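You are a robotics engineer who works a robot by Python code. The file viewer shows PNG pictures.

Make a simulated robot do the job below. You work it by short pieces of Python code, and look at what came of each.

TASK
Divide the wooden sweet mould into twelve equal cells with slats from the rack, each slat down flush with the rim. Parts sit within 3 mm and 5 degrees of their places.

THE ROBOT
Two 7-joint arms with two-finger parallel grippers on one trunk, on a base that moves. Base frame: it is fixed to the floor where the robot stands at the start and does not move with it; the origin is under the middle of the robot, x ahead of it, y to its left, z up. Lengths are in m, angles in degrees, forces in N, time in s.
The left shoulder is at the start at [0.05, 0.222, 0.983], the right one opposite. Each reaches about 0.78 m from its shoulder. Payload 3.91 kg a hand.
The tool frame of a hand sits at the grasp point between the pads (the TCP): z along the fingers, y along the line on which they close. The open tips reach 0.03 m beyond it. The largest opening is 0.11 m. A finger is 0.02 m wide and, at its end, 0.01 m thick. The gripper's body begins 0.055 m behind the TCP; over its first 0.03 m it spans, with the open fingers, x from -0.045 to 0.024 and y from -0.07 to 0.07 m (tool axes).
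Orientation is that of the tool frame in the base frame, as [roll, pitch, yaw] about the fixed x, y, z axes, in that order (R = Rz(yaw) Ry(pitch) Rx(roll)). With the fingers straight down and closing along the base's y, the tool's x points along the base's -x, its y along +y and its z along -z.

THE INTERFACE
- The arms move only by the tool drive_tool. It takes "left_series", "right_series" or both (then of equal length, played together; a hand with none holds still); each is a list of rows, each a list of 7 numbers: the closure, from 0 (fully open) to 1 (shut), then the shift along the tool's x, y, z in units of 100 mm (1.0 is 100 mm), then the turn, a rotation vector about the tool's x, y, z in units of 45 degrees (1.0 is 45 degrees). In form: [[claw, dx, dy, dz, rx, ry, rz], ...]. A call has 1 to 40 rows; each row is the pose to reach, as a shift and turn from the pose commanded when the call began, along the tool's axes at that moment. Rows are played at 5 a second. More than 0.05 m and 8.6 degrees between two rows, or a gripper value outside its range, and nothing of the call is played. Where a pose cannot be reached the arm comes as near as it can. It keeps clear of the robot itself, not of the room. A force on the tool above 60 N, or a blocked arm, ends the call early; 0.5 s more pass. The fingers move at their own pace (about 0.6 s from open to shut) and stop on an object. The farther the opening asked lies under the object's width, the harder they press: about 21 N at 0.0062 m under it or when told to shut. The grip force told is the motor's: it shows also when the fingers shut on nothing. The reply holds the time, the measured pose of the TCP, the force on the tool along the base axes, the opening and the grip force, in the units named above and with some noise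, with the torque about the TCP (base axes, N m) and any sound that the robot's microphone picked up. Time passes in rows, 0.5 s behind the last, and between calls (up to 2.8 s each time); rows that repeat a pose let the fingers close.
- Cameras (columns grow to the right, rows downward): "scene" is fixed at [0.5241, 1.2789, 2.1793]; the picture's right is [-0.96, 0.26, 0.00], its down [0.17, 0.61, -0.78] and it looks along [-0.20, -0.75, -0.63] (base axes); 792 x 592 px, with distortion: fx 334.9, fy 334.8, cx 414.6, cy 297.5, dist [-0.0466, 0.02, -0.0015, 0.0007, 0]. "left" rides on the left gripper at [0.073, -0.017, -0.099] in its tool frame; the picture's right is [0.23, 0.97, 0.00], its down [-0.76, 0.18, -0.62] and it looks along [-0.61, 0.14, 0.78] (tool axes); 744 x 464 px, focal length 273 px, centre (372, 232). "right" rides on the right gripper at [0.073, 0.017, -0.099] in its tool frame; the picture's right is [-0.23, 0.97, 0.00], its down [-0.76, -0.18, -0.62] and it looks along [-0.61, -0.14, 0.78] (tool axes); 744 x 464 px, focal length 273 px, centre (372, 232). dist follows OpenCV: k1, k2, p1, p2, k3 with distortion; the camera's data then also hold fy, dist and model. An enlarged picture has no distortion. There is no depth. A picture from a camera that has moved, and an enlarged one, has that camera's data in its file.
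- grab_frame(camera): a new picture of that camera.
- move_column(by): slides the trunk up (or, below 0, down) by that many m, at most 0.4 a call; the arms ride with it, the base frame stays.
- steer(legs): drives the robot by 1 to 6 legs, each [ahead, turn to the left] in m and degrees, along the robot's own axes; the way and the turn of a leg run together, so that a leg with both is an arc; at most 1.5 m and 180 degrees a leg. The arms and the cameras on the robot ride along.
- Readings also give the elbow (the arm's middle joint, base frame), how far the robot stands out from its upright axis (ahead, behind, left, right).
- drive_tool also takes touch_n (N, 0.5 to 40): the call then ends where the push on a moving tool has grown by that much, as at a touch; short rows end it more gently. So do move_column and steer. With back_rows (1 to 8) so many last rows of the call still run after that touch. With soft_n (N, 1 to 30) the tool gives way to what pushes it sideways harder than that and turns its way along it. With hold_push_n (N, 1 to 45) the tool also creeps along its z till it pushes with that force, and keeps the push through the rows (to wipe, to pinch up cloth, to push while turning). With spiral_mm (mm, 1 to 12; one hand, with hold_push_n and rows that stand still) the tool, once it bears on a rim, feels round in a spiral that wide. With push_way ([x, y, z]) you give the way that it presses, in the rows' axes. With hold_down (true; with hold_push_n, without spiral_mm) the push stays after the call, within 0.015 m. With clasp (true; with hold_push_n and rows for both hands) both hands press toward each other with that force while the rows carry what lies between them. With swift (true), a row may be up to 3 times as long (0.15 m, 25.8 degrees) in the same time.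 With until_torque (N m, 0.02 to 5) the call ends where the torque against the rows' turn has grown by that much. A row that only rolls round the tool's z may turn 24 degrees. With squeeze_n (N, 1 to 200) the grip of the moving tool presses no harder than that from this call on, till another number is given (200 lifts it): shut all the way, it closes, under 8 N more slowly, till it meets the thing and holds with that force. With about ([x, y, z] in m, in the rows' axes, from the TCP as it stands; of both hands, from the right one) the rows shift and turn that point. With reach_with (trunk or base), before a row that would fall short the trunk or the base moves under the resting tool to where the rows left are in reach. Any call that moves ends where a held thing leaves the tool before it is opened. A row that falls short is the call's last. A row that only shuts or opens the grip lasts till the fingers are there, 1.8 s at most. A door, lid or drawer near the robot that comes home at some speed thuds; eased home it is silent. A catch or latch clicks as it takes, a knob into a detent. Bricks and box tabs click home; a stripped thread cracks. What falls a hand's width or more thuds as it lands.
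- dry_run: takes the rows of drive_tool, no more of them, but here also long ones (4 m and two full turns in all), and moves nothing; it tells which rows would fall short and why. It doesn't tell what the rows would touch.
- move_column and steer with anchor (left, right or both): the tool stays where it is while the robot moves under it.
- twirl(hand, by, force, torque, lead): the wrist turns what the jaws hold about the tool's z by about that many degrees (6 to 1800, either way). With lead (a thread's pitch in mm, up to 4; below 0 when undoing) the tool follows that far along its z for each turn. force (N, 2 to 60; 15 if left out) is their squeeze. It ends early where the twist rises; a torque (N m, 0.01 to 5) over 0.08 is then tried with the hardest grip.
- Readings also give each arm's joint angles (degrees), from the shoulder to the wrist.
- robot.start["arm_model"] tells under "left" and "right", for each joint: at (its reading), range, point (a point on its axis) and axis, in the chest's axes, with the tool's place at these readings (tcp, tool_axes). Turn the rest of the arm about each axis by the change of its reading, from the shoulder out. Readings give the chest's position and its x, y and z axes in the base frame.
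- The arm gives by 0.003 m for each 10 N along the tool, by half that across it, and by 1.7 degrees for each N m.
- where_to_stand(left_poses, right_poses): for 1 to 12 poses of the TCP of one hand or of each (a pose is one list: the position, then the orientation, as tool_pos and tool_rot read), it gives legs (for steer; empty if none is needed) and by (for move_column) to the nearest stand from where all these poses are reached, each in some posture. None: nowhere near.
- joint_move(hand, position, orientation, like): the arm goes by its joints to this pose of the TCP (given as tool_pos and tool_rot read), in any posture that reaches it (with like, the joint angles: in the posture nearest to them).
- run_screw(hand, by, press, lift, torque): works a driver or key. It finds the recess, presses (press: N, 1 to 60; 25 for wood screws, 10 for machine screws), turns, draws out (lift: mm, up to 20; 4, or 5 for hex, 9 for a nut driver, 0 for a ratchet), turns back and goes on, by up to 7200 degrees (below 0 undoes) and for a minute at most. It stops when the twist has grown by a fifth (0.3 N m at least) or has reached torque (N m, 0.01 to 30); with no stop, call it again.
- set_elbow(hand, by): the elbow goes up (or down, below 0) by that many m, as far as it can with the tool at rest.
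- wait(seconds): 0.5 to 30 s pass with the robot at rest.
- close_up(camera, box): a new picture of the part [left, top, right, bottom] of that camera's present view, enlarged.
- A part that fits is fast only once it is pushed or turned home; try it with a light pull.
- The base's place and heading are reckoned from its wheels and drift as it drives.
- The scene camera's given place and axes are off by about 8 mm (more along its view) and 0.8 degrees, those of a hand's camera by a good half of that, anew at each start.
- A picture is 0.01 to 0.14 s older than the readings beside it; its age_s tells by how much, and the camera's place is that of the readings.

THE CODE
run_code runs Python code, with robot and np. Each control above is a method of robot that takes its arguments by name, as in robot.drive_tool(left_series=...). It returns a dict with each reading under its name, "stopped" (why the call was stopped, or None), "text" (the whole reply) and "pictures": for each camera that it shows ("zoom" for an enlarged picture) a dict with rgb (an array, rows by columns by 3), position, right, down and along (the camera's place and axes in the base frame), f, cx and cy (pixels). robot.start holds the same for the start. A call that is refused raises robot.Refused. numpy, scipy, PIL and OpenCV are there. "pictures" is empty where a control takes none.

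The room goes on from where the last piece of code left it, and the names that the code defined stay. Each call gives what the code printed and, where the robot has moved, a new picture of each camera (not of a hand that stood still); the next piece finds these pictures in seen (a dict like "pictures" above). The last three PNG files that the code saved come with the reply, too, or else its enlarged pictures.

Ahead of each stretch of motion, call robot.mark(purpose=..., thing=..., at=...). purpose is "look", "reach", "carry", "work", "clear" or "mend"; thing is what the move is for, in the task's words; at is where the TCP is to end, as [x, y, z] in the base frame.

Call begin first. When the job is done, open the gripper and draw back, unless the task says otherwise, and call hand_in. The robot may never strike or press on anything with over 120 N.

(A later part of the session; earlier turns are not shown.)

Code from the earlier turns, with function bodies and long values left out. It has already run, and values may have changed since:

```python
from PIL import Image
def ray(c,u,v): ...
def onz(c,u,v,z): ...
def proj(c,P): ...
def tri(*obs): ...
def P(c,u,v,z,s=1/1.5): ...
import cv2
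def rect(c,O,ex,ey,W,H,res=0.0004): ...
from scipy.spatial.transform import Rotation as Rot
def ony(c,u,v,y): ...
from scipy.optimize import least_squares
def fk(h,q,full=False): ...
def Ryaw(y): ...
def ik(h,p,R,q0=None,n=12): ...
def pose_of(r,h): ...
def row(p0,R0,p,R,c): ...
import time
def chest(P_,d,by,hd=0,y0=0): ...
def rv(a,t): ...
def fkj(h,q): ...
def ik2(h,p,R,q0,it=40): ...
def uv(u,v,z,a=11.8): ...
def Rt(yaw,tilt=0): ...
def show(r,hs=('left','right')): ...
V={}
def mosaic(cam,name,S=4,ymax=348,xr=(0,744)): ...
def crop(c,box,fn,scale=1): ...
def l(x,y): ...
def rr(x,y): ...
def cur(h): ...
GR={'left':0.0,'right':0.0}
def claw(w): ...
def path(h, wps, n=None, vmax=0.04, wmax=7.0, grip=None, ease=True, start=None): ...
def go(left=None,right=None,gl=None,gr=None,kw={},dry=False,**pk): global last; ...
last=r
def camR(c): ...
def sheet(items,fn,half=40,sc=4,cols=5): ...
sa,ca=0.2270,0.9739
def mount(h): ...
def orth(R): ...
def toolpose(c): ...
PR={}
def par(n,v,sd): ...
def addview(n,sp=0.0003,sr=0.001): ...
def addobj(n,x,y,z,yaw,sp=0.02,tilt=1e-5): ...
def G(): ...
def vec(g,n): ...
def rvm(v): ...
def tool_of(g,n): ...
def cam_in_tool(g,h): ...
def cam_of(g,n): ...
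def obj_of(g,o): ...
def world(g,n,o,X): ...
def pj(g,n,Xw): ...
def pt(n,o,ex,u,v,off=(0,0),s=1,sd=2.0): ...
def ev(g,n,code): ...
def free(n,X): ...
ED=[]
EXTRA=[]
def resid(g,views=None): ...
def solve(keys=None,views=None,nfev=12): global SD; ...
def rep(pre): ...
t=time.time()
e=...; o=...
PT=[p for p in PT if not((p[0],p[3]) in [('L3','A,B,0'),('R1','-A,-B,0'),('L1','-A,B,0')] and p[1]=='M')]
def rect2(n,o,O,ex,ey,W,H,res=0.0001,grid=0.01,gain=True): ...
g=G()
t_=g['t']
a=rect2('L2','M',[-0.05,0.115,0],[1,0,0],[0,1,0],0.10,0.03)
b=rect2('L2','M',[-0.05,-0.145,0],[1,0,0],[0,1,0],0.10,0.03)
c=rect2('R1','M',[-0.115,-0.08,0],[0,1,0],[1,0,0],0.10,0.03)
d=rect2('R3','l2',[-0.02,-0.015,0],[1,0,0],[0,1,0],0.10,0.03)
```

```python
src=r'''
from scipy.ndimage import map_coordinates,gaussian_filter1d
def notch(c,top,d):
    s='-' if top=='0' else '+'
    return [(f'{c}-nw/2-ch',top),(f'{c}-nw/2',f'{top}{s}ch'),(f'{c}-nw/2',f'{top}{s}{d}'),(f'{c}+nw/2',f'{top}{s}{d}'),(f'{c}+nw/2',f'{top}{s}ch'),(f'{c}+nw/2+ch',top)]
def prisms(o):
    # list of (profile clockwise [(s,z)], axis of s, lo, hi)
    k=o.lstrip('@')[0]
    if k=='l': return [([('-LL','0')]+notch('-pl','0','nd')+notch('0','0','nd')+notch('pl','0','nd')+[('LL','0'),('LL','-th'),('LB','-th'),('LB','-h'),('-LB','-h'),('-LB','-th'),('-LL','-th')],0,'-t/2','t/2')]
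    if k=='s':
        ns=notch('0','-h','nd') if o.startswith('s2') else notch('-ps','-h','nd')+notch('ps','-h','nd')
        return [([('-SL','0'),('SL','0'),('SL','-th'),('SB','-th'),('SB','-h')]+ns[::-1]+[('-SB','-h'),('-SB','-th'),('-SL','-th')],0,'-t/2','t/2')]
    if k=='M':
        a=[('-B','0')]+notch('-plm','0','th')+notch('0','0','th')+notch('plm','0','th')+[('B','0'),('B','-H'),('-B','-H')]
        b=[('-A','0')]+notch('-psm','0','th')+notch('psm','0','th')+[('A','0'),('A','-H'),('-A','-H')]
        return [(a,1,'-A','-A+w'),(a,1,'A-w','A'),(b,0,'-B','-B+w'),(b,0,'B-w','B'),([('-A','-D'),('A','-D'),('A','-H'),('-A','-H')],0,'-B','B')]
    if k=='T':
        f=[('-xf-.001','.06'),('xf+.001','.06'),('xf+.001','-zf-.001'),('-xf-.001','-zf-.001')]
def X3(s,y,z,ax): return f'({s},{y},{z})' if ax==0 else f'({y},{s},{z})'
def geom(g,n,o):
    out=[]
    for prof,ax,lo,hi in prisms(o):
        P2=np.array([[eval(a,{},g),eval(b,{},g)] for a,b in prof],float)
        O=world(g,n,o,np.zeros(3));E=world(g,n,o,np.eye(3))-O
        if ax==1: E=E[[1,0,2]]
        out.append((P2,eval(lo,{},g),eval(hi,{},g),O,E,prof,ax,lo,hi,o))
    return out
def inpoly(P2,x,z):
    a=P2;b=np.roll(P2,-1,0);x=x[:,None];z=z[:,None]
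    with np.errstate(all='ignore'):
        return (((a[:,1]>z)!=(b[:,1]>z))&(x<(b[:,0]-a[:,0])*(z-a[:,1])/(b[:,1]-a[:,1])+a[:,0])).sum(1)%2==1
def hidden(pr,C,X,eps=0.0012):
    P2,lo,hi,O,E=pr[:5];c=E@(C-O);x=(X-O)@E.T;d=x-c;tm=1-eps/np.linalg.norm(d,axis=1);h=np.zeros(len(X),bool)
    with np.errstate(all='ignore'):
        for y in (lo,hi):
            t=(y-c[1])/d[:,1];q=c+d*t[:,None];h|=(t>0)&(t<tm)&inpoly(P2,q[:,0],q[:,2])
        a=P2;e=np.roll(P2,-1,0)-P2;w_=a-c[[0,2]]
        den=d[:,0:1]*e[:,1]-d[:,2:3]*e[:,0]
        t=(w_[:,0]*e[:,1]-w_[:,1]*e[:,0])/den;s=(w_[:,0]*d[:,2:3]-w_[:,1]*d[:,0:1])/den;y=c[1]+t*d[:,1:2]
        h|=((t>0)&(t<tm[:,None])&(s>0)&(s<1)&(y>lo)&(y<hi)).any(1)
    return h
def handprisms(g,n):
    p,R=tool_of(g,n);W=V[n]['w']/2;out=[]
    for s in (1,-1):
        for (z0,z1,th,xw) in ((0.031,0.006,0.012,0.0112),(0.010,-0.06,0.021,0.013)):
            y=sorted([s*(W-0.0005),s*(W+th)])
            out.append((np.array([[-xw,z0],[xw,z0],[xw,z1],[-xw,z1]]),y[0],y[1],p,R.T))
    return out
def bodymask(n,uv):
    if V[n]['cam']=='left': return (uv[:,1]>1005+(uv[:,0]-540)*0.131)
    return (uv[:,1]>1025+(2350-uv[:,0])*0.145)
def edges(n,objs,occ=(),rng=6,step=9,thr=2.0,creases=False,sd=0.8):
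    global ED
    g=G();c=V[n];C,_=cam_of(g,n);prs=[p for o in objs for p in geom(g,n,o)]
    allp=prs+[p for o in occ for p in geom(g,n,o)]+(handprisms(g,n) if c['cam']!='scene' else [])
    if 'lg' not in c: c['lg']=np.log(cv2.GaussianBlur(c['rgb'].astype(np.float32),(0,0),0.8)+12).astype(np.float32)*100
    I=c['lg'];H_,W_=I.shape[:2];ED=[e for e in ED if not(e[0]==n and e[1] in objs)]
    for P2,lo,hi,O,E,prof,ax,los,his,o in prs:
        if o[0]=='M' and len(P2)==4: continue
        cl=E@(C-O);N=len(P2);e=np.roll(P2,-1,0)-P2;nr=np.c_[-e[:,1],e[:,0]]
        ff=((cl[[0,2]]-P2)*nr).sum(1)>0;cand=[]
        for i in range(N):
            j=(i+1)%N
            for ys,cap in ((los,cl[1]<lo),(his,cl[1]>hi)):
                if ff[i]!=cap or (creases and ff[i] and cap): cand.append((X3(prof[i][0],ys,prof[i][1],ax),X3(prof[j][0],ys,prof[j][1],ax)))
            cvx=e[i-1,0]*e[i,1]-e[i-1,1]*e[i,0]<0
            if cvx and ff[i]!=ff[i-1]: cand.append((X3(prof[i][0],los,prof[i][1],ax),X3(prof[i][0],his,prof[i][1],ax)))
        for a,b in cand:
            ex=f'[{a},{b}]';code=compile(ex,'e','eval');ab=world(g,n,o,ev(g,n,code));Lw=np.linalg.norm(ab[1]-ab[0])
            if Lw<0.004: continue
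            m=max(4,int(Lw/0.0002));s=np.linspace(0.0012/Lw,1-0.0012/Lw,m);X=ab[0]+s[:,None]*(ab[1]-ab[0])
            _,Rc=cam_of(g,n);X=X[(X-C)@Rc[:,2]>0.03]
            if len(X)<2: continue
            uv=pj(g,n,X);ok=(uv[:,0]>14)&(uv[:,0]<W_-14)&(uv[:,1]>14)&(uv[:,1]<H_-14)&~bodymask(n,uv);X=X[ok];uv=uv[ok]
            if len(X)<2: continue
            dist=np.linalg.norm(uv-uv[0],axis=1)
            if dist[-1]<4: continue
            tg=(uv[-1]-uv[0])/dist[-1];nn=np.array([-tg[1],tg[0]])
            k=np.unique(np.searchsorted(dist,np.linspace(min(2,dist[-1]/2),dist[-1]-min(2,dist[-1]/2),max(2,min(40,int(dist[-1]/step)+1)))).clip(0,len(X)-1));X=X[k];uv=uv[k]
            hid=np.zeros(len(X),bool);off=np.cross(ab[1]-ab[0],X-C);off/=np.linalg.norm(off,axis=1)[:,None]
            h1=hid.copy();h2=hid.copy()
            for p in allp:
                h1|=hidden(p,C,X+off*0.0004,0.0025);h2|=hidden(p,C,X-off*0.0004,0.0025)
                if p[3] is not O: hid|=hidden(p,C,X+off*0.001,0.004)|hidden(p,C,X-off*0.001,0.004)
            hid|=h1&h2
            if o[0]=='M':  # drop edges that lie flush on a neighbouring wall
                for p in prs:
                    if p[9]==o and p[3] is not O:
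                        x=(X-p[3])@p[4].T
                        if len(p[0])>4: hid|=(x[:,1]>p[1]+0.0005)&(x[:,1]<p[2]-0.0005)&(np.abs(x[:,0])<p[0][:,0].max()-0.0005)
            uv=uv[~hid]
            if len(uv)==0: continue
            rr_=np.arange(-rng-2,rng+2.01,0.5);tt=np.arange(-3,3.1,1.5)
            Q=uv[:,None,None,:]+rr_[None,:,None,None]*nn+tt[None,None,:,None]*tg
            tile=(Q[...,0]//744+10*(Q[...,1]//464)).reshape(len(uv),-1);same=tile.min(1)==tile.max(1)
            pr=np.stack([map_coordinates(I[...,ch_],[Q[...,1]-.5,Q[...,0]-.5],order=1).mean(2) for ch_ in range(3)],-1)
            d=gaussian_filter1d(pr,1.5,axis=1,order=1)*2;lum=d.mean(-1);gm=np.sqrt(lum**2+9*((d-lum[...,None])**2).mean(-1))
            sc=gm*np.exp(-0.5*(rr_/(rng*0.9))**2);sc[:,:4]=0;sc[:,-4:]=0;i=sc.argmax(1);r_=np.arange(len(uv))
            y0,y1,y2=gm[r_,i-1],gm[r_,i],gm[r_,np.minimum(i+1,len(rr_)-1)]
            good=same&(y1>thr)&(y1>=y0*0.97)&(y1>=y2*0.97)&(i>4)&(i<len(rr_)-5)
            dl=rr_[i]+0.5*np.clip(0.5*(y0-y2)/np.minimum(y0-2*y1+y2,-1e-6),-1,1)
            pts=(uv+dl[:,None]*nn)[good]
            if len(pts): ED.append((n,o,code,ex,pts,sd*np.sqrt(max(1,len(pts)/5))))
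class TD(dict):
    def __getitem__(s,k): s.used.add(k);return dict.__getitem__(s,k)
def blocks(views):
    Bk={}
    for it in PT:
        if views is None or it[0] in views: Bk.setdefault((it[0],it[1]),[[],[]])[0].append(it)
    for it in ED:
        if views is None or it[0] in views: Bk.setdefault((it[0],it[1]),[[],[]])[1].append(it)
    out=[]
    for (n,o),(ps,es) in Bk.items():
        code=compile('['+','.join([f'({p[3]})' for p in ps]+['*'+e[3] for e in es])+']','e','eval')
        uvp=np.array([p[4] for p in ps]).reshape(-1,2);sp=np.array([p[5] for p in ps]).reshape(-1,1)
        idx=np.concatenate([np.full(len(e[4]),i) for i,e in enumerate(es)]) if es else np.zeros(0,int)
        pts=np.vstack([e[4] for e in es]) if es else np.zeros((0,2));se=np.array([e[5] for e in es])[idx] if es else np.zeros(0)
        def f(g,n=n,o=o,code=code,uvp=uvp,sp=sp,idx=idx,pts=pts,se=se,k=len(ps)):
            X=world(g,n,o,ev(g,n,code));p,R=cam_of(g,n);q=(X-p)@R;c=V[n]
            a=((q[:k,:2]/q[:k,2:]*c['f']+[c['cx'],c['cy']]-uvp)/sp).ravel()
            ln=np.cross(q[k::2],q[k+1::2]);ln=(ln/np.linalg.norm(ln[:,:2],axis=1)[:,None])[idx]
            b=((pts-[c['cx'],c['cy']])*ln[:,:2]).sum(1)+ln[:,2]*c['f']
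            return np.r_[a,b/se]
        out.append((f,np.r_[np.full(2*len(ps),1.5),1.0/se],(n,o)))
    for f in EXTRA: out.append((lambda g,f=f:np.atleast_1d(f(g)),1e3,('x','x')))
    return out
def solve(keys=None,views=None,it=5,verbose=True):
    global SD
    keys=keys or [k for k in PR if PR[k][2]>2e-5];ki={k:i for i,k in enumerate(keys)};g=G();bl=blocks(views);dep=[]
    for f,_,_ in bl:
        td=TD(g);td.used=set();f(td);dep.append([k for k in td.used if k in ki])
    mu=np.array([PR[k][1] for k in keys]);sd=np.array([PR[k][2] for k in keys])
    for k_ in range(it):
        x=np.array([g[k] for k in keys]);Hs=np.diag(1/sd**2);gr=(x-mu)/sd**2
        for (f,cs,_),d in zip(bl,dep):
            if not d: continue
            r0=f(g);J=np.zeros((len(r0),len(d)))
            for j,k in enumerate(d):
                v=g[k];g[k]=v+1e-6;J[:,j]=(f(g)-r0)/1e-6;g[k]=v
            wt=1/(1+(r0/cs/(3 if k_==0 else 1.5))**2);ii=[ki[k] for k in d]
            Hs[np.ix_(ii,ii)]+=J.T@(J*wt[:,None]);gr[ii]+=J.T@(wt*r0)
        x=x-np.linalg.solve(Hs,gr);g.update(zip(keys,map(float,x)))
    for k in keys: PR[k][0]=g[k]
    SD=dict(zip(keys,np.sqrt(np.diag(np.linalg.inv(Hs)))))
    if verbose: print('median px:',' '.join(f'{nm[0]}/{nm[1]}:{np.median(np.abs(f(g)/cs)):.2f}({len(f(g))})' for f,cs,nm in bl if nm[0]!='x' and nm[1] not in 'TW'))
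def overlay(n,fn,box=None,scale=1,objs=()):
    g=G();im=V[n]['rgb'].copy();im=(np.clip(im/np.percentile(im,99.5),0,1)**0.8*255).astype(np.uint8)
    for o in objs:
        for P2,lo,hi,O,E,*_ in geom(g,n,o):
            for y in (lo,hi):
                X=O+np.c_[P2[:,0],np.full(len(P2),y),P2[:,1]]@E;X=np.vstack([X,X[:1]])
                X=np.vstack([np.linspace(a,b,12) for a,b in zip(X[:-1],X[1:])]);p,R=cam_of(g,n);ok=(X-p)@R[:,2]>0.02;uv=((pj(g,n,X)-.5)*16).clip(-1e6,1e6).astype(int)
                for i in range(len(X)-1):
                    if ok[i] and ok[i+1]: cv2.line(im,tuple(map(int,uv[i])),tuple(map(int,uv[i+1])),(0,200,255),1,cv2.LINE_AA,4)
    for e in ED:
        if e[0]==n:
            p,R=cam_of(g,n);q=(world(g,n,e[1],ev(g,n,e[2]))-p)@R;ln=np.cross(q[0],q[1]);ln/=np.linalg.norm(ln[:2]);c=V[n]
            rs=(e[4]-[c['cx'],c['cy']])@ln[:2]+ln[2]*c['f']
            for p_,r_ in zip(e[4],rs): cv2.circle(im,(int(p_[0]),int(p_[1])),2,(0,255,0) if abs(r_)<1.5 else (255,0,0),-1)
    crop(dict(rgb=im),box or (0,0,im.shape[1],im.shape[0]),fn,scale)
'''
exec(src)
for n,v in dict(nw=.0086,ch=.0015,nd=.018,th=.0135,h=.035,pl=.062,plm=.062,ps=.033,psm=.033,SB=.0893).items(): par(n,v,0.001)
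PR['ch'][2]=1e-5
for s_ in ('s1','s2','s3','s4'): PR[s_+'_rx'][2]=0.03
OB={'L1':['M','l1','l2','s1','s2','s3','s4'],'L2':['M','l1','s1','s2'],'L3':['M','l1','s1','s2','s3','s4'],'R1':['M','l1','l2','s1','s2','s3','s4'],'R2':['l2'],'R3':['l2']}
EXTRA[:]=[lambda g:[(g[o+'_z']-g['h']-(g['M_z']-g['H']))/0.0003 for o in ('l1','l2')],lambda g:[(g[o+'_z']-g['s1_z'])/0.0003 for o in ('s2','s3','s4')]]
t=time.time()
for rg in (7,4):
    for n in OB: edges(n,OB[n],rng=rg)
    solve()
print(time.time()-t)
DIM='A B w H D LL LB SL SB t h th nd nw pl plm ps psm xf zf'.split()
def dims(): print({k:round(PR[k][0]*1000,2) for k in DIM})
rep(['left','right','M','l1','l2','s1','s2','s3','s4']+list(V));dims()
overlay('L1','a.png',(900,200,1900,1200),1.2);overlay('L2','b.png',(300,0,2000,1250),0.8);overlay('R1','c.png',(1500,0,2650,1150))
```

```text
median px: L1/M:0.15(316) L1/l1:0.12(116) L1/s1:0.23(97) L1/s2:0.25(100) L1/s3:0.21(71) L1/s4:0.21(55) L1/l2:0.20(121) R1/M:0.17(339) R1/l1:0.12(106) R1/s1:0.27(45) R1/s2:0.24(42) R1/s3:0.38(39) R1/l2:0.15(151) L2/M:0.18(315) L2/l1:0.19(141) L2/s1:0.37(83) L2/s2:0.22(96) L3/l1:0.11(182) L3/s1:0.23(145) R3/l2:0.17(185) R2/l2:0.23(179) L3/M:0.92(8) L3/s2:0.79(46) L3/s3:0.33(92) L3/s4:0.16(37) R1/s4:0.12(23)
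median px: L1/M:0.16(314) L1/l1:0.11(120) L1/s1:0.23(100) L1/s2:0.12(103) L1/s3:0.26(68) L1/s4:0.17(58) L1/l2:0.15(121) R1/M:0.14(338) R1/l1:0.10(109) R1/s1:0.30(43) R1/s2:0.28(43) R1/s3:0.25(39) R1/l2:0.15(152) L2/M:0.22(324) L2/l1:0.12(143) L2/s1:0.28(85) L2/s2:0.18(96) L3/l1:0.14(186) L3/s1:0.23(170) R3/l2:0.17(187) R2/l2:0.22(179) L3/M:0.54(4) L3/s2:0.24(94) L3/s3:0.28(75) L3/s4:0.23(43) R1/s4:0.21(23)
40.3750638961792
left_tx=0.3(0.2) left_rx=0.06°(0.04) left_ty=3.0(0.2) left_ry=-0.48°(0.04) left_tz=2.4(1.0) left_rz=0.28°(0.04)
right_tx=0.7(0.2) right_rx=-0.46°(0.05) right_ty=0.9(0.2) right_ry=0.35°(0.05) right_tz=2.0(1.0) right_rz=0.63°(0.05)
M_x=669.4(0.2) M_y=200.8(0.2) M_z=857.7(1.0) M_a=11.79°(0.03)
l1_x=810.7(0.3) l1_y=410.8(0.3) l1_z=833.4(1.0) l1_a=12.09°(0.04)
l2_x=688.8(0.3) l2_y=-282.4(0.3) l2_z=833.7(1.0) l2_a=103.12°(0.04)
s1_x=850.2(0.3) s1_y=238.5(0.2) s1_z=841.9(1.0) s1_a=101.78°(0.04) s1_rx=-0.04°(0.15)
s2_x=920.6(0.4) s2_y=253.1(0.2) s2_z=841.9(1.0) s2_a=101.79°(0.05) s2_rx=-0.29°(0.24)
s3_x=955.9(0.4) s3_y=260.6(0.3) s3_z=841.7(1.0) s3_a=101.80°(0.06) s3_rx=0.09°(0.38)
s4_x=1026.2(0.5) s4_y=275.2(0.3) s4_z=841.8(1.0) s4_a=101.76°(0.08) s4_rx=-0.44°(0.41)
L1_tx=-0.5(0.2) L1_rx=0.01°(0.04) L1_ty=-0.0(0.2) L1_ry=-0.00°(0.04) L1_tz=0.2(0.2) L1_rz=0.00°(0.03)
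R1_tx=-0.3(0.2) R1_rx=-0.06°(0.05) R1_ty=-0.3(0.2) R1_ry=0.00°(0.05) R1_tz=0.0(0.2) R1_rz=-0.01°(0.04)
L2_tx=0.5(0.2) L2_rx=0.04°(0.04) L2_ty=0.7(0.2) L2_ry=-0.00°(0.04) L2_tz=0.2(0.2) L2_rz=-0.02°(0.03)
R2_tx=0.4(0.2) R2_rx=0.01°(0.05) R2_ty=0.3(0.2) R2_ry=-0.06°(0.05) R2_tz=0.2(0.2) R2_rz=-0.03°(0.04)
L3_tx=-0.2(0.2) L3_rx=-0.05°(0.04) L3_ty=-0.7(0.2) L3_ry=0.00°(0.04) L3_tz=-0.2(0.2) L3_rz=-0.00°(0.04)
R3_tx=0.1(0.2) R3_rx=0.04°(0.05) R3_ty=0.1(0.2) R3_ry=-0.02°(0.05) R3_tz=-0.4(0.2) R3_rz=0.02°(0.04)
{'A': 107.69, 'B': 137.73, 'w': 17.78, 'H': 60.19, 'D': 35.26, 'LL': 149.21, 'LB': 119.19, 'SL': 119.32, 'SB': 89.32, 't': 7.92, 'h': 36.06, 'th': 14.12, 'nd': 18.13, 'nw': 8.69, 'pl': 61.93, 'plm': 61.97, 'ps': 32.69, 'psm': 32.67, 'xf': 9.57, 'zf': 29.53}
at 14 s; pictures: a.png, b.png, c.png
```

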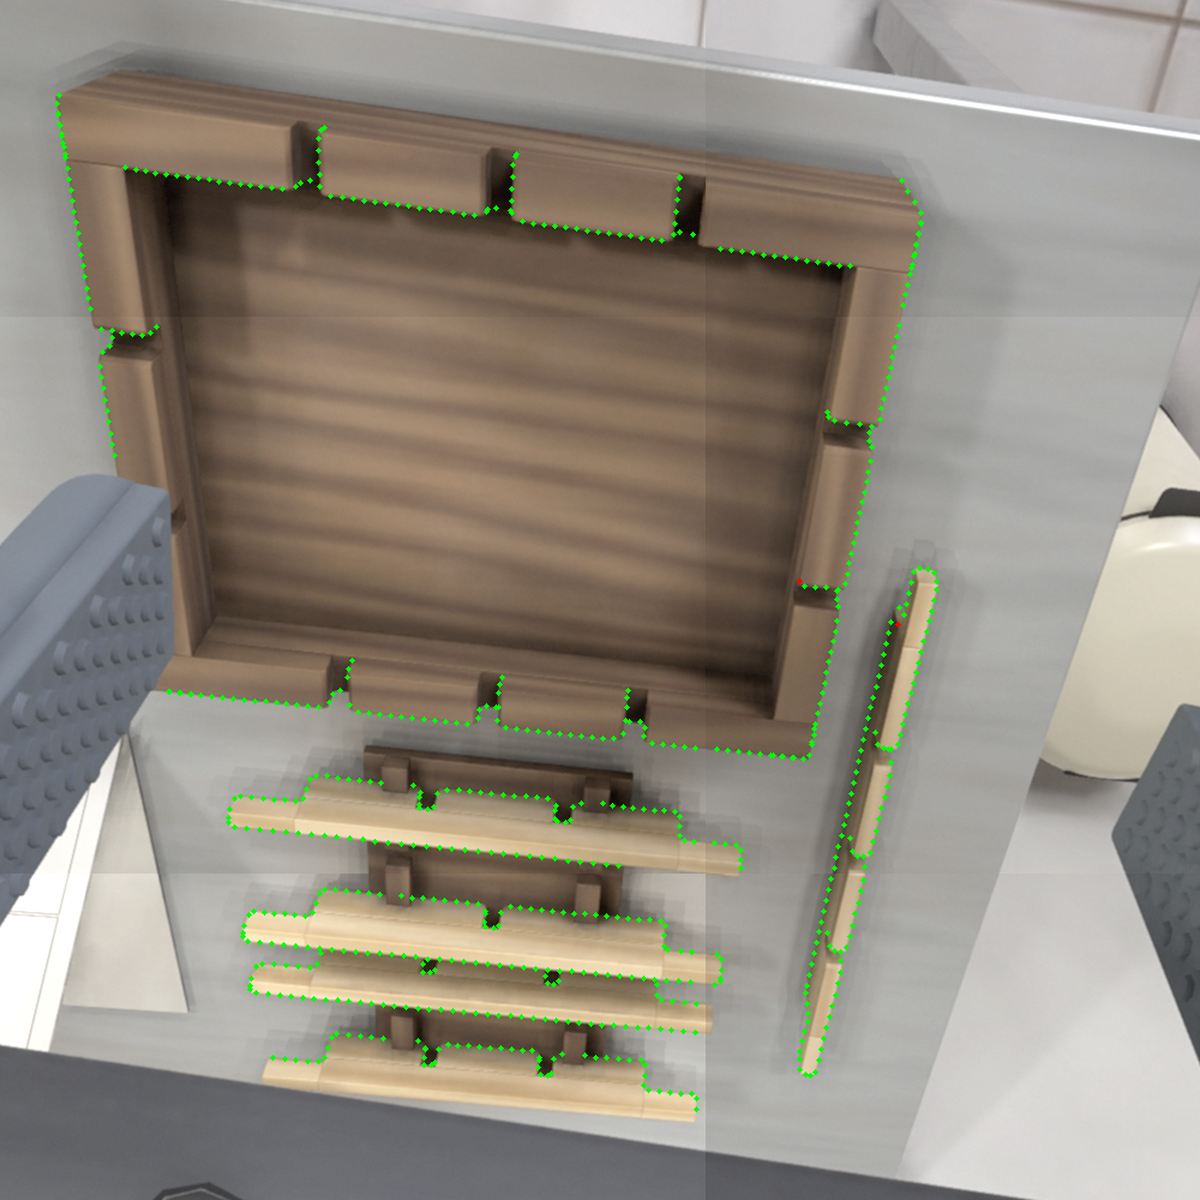

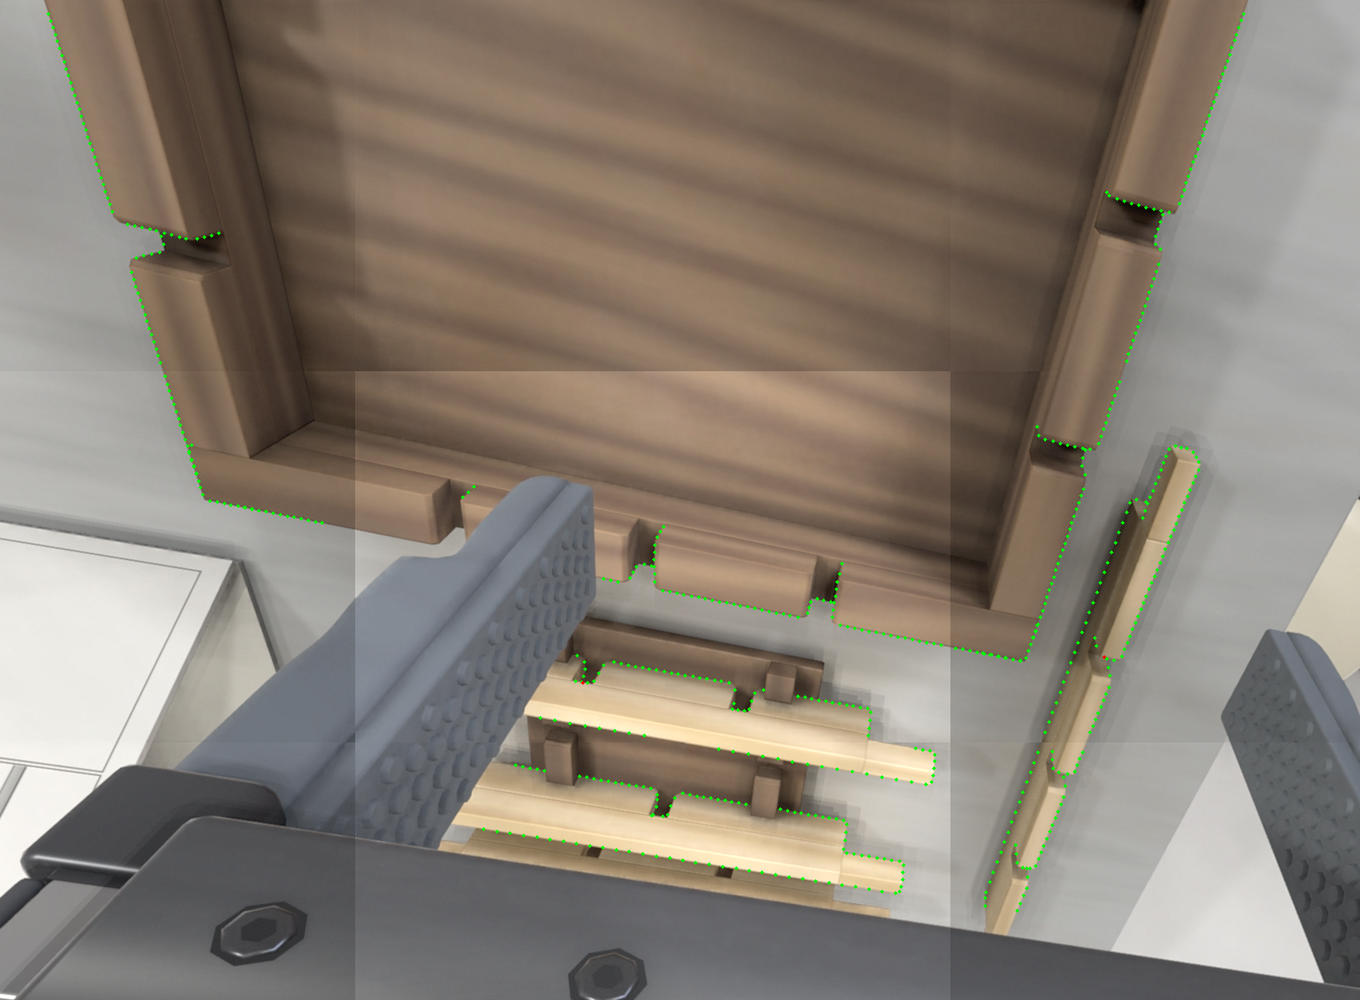

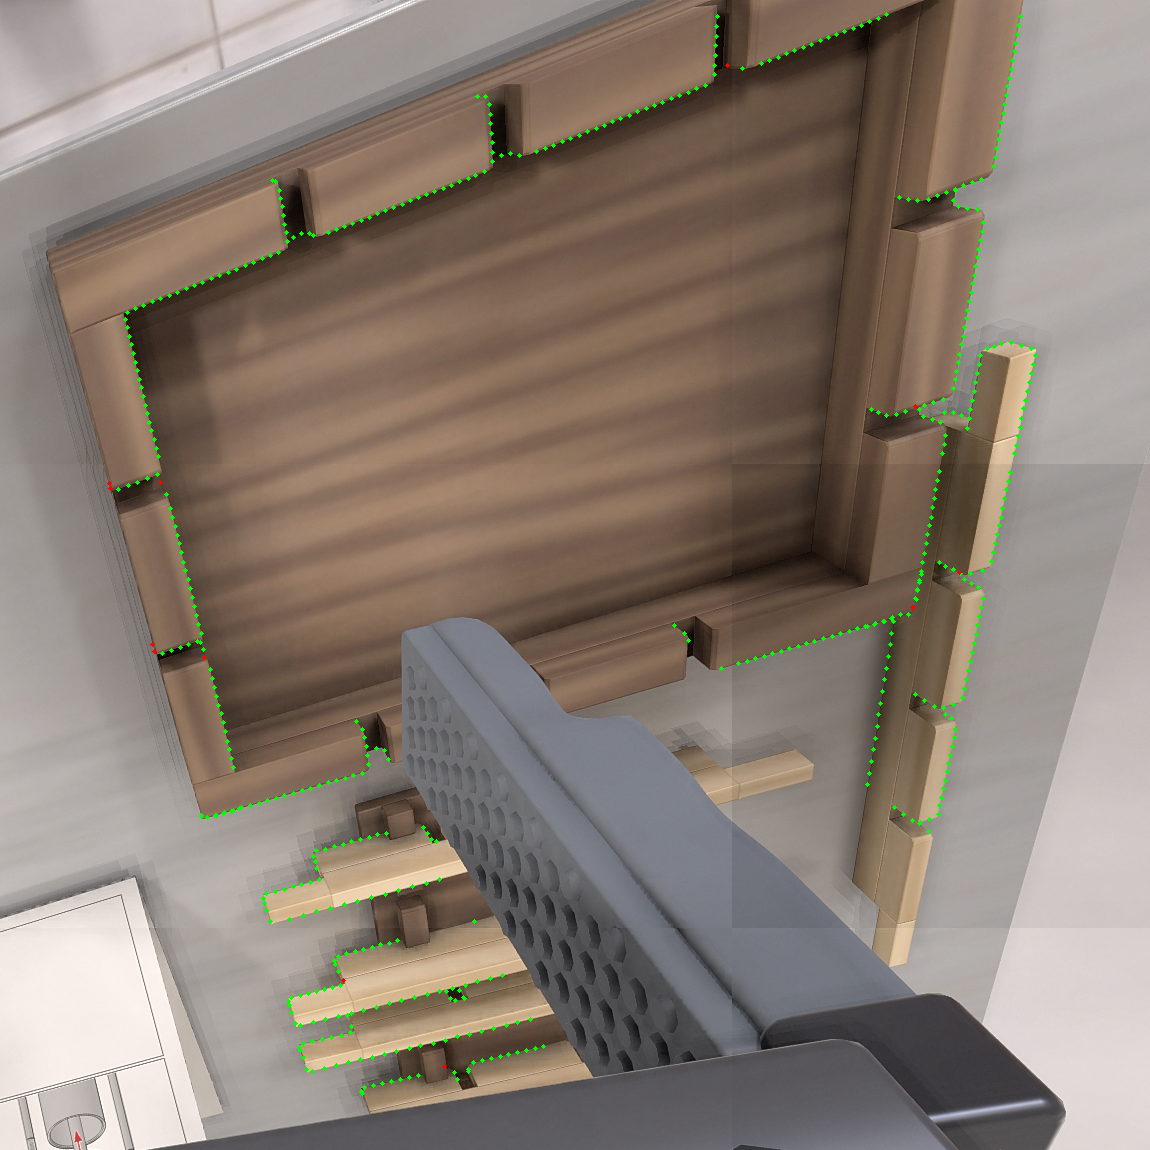

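```python
POSE={}
def cur(h): return POSE[h]
def setcur(h,n): POSE[h]=tool_of(G(),n)
setcur('left','L3');setcur('right','R3')
_go=go
def go(left=None,right=None,**k):
    r=_go(left=left,right=right,**k)
    if r is not None:
        for h,w in (('left',left),('right',right)):
            if w is not None: POSE[h]=(np.array(w[-1][0],float),w[-1][1]) if not r['stopped'] else pose_of(r,h)
    return r
def view(h,n,objs,occ=(),fit=True,keys=(),ymax=348):
    c=mosaic(h,n,ymax=ymax);c['tp'],c['tR']=toolpose(c);c['w']=last[h+'_width'];addview(n,0.0005,0.001);OB[n]=objs
    if fit:
        for rg in (10,5):
            edges(n,objs,occ,rng=rg,step=14);solve(keys=[n+'_'+a+b for a in 'tr' for b in 'xyz']+list(keys),views=[n],it=4,verbose=rg==5)
        rep([n]);p,R=tool_of(G(),n)
        print(' tool',p,Rot.from_matrix(R).as_euler('xyz',degrees=True).round(2),' vs aimed mm',((p-POSE[h][0])*1000).round(2),'deg',Rot.from_matrix(R@POSE[h][1].T).as_rotvec(degrees=True).round(2))
        setcur(h,n)
    return c
g=G()
def grasp_pose(o,yaw_add=0,tilt=0,dz=0.0036,dx=0):
    g=G();p,R=obj_of(g,o);return p+[0,0,dz]+R[:,0]*dx,Rt(np.degrees(g[o+'_a'])+yaw_add,tilt)
gl_=grasp_pose('l1',180);gr_=grasp_pose('l2')
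robot.mark(purpose='reach',thing='both long slats',at=gl_[0].tolist())
go(left=[(gl_[0]+[0,0,0.05],gl_[1]),gl_],right=[(gr_[0]+[0,0,0.05],gr_[1]),gr_],gl=claw(0.03),gr=claw(0.03),vmax=0.022)
view('left','L4',['l1','s1','s2','s3'],['M']);view('right','R4',['l2'])
overlay('L4','a.png',(500,0,2300,1250),0.6);overlay('R4','b.png',(700,0,2500,1250),0.6)
```

```text
t 15.8 stopped: None base [0.2743, 0.0143, 6.2] chest [0.2727, 0.0143, 1.0528]
left [0.812, 0.4147, 0.8371] [-179.7, 0.2, -167.8] F [-0.2, -0.2, 0.0] T [-0.01, -0.02, -0.01] w 0.0301 0.0 q [98.9, 36.9, -116.5, 53.6, -71.1, 77.4, -160.9] el [0.5263, 0.4286, 1.0818]
right [0.6874, -0.2854, 0.8356] [-179.9, 0.0, 102.9] F [-0.9, 0.5, 0.0] T [0.01, 0.03, -0.02] w 0.03 0.0 q [112.2, 73.4, -121.2, 114.2, -88.2, 78.7, -58.1] el [0.4724, -0.4718, 1.0818]
median px: L4/l1:0.21(122) L4/s1:0.34(122) L4/s2:0.44(43)
L4_tx=0.3(0.0) L4_rx=0.00°(0.03) L4_ty=-0.2(0.0) L4_ry=0.09°(0.03) L4_tz=0.1(0.1) L4_rz=-0.04°(0.01)
 tool [0.8122 0.4123 0.8373] [-179.74    0.09 -167.79]  vs aimed mm [1.46 1.45 0.34] deg [-0.24 -0.14  0.12]
median px: R4/l2:0.20(126)
R4_tx=0.6(0.0) R4_rx=0.02°(0.05) R4_ty=0.3(0.0) R4_ry=0.01°(0.05) R4_tz=0.8(0.1) R4_rz=0.12°(0.02)
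 tool [ 0.6871 -0.2837  0.8352] [-179.82   -0.05  103.18]  vs aimed mm [-1.66 -1.35 -2.04] deg [0.01 0.18 0.06]
at 16 s; pictures: scene, right, left, a.png, b.png
```

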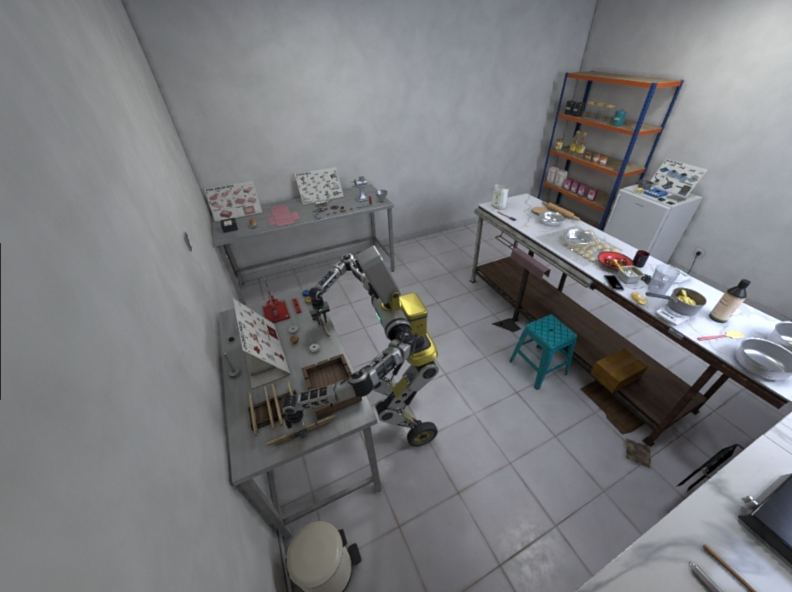

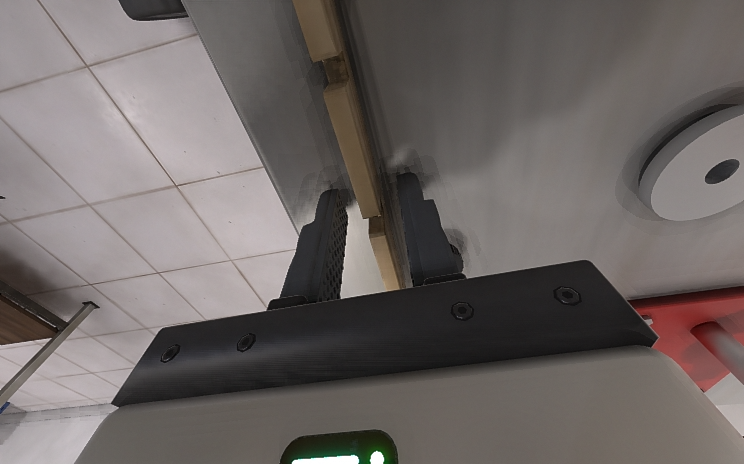

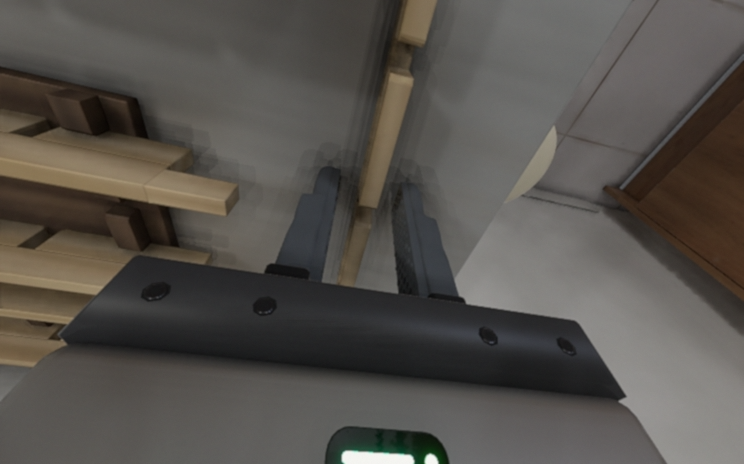

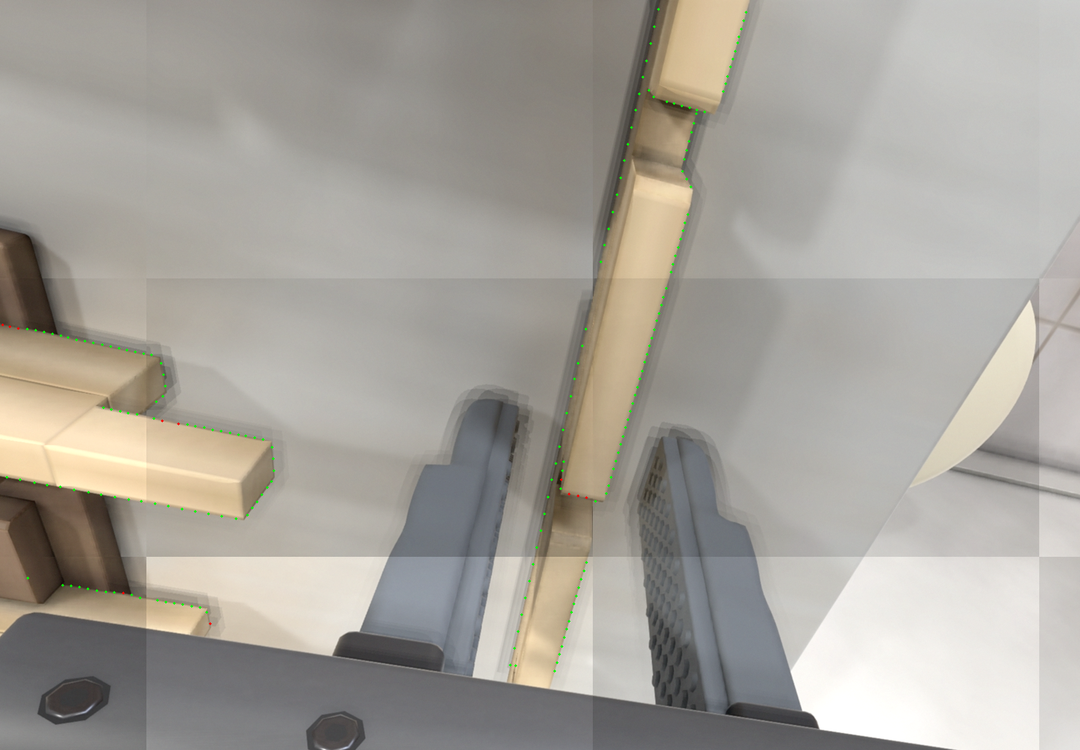

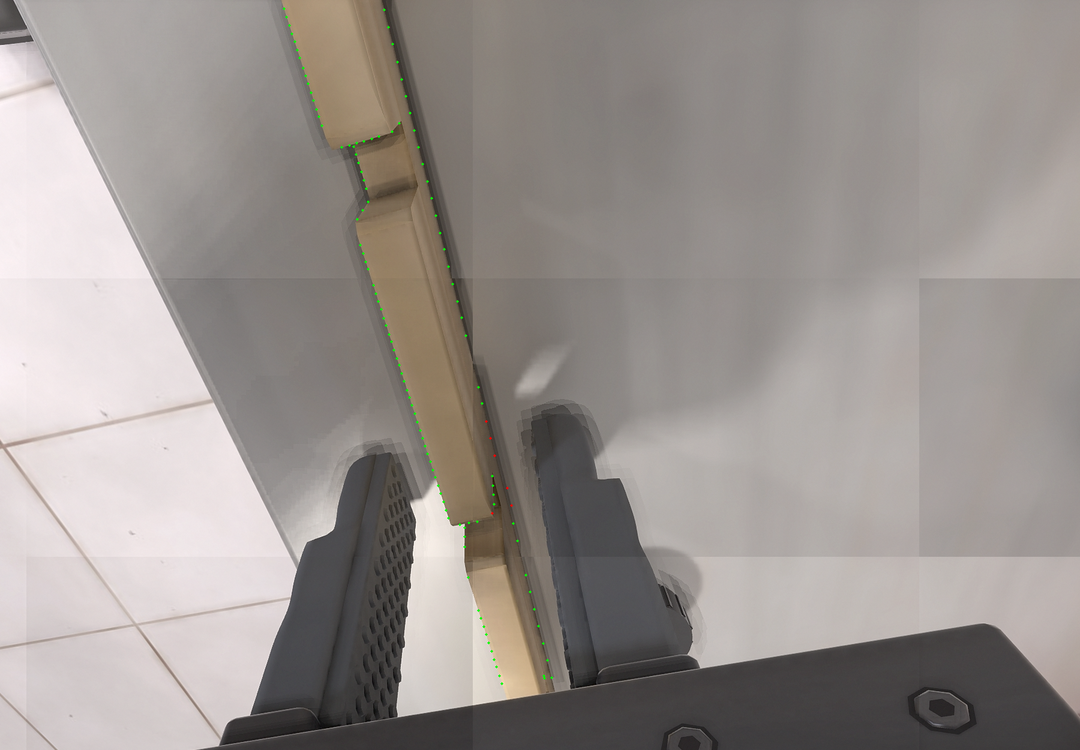

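```python
robot.mark(purpose='reach',thing='both long slats (grip)',at=gl_[0].tolist())
S={}
for h,gp in (('left',gl_),('right',gr_)):
    p0,R0=cur(h);S[h+'_series']=[row(p0,R0,*gp,c) for c in (0.78,0.88,1,1)];GR[h]=1.0;POSE[h]=gp
last=robot.drive_tool(**S);show(last)
def inhand(o,tilt=0,flip=False,x=0,z=-0.0036):
    n='@'+o;addobj(n,x,0,z,0,0.004,0.03);PR[n+'_a'][2]=0.01;PR[n+'_rx'][2]=0.015;PR[n+'_y'][2]=0.001
    if tilt:
        PR[n+'_ry'][0]=PR[n+'_ry'][1]=np.radians(tilt)
    return n
view('left','L5',['s1','s2'],['M','l1']);view('right','R5',[],fit=False)
for o,n in (('l1','L5'),('l2','R5')):
    k=inhand(o);OB[n]=OB[n]+[k]
    for rg in (12,6,4):
        edges(n,[k],rng=rg,step=12);solve(keys=[k+'_'+a for a in ('x','y','z','a','rx','ry')],views=[n],it=4,verbose=rg==4)
    rep([k])
overlay('L5','a.png',(900,0,2100,1250),0.7,['@l1']);overlay('R5','b.png',(900,0,2100,1250),0.7,['@l2'])
```

```text
t 17.5 stopped: None base [0.2743, 0.0143, 6.2] chest [0.2728, 0.0143, 1.0528]
left [0.8097, 0.4135, 0.8374] [-179.7, 0.0, -167.9] F [0.0, 0.3, 0.1] T [-0.01, 0.09, 0.0] w 0.0077 20.5 q [99.1, 37.2, -116.5, 54.5, -71.3, 77.5, -160.3] el [0.5258, 0.4326, 1.0834]
right [0.6877, -0.2829, 0.8372] [179.7, 0.2, 103.1] F [0.7, -0.9, 0.0] T [-0.03, -0.01, 0.0] w 0.0079 20.9 q [112.3, 73.2, -120.8, 114.5, -88.5, 78.8, -57.5] el [0.4758, -0.4664, 1.0816]
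median px: L5/s1:0.34(108) L5/s2:0.35(45)
L5_tx=0.2(0.1) L5_rx=0.01°(0.04) L5_ty=-1.3(0.1) L5_ry=0.07°(0.03) L5_tz=0.3(0.1) L5_rz=-0.06°(0.03)
 tool [0.8103 0.4108 0.8373] [-179.68   -0.11 -167.82]  vs aimed mm [-0.45 -0.08  0.31] deg [-0.34  0.04  0.09]
median px: L5/s1:0.34(108) L5/s2:0.35(45) L5/@l1:0.14(94)
@l1_x=-0.2(0.0) @l1_y=-0.0(0.1) @l1_z=-3.2(0.1) @l1_a=-0.17°(0.06) @l1_rx=-0.07°(0.08) @l1_ry=0.43°(0.28)
median px: R5/@l2:0.13(102)
@l2_x=-0.2(0.0) @l2_y=0.3(0.1) @l2_z=-4.0(0.1) @l2_a=-0.04°(0.07) @l2_rx=-0.18°(0.08) @l2_ry=-0.10°(0.25)
at 18 s; pictures: scene, right, left, a.png, b.png
```

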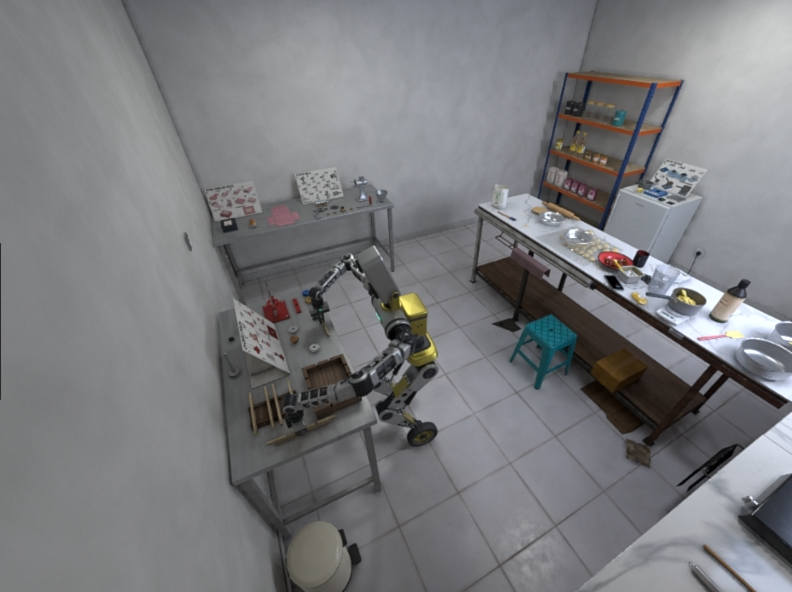

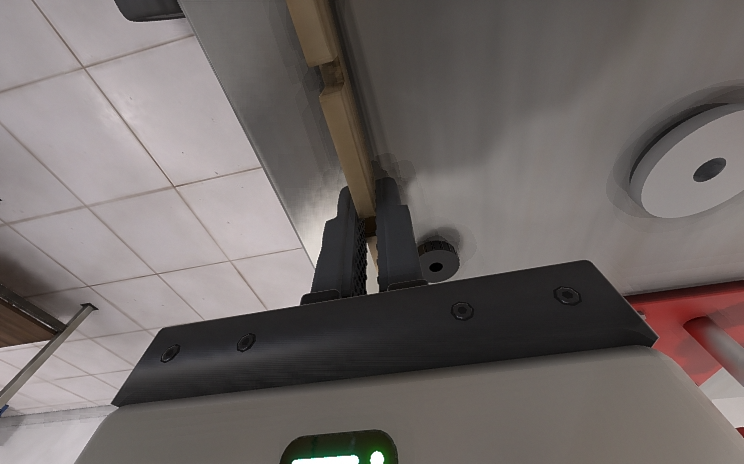

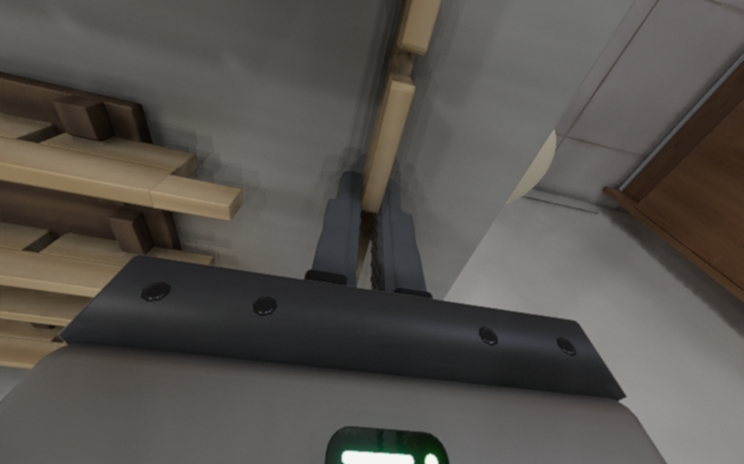

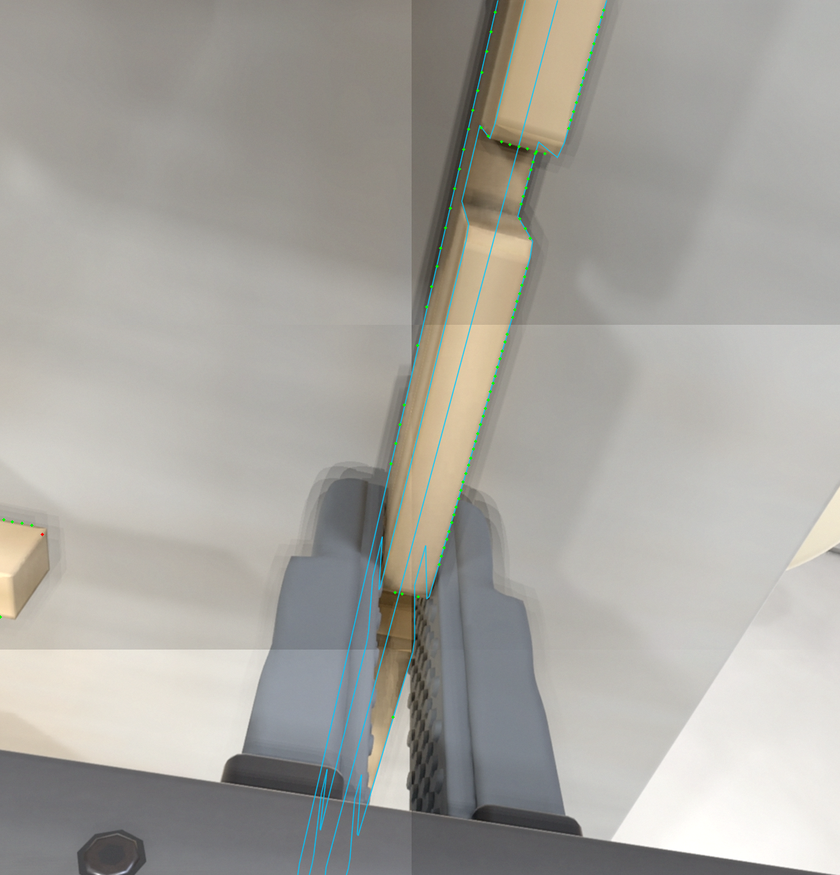

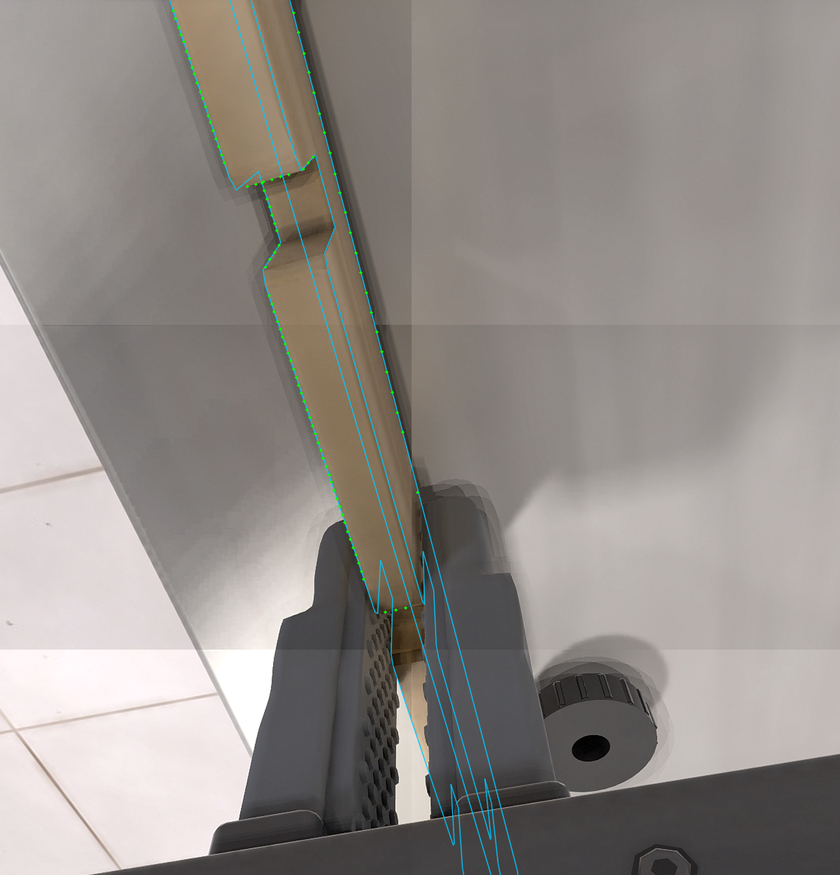

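```python
Dm=np.diag([1.,-1,-1])
def setlevel(k,n,sd=0.002):
    # in-hand pitch from the slat standing level when gripped
    p,R=tool_of(G(),n);up=(R@Dm).T@np.array([0,0,1.]);a=np.arctan2(up[0],up[2]);PR[k+'_ry']=[a,a,sd]
    solve(keys=[k+'_'+a for a in ('x','y','z','a','rx','ry')],views=[n],it=3,verbose=False);rep([k])
setlevel('@l1','L5');setlevel('@l2','R5')
def place(k,c,ang,s=0,z=0,th=0,sg=1,lat=0,M='M'):
    # tool pose for held slat k; c centre in mould frame, ang its heading there; low corner (side sg) shifted s toward its wall and z above its seat
    g=G();pm,Rm=obj_of(g,M);Rs=Rm@Rot.from_euler('z',ang,degrees=True).as_matrix();p0=pm+Rm@np.array([c[0],c[1],0])
    cn=np.array([sg*(g['LB'] if k[1]=='l' else g['SB']),0,-g['h']]);pc=p0+Rs@(cn+[sg*s,lat,z])
    R2=Rs@Rot.from_euler('y',sg*th,degrees=True).as_matrix();ps_=pc-R2@cn
    a,b=obj_of(g,k);Rt_=R2@b.T@Dm
    return ps_-Rt_@Dm@a,Rt_
def relpose(k,n,c,ang,M='M'):
    g=G();pm,Rm=obj_of(g,M);Rs=Rm@Rot.from_euler('z',ang,degrees=True).as_matrix();p0=pm+Rm@np.array([c[0],c[1],0])
    O=world(g,n,k,np.zeros(3));E=(world(g,n,k,np.eye(3))-O).T
    print(' slat vs seat mm (along,across,up)',(Rs.T@(O-p0)*1000).round(2),'deg',Rot.from_matrix(Rs.T@E).as_rotvec(degrees=True).round(2))
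g=G();cF=(g['psm'],0);cN=(-g['psm'],0)
hv=place('@l1',cF,-90,s=-0.0015,z=0.036+0.010,th=1.5)
p0,R0=cur('left')
robot.mark(purpose='carry',thing='long slat',at=hv[0].tolist())
go(left=[(p0+[0,0,0.075],R0),(p0+[-0.01,-0.02,0.105],Rt(200)),(hv[0]+[0,0.005,0.03],Rt(279)),hv])
view('left','L6',['M','@l1','s1'],['s2'],keys=['@l1_'+a for a in ('x','y','z','a','rx','ry')]);rep(['@l1']);relpose('@l1','L6',cF,-90)
overlay('L6','a.png',(0,0,2976,1392),0.5)
```

```text
@l1_x=-0.2(0.0) @l1_y=0.0(0.1) @l1_z=-3.2(0.1) @l1_a=-0.12°(0.05) @l1_rx=-0.11°(0.07) @l1_ry=0.15°(0.11)
@l2_x=-0.2(0.0) @l2_y=0.3(0.1) @l2_z=-4.0(0.1) @l2_a=-0.06°(0.06) @l2_rx=-0.16°(0.08) @l2_ry=-0.24°(0.10)
t 21.6 stopped: None base [0.2743, 0.0143, 6.2] chest [0.2744, 0.0149, 1.0519]
left [0.7001, 0.2077, 0.9086] [-179.6, 1.5, -78.4] F [-0.4, -0.2, -0.5] T [0.0, -0.05, -0.01] w 0.0077 21.0 q [123.6, 30.7, -125.6, 100.7, -64.7, 71.3, -27.7] el [0.5087, 0.4025, 1.1913]
median px: L6/M:0.44(218) L6/@l1:0.07(84) L6/s1:0.44(125)
L6_tx=0.7(0.0) L6_rx=-0.01°(0.02) L6_ty=-0.4(0.0) L6_ry=-0.06°(0.01) L6_tz=0.3(0.0) L6_rz=-0.07°(0.01)
 tool [0.7013 0.2058 0.9083] [-179.54    1.63  -78.3 ]  vs aimed mm [ 0.03 -1.9  -1.67] deg [ 0.35 -0.28 -0.21]
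@l1_x=-0.2(0.0) @l1_y=-0.1(0.1) @l1_z=-3.1(0.1) @l1_a=-0.07°(0.05) @l1_rx=0.11°(0.07) @l1_ry=0.12°(0.11)
 slat vs seat mm (along,across,up) [ 1.36 -0.41 47.54] deg [ 0.57  1.75 -0.16]
at 22 s; pictures: scene, left, a.png
```

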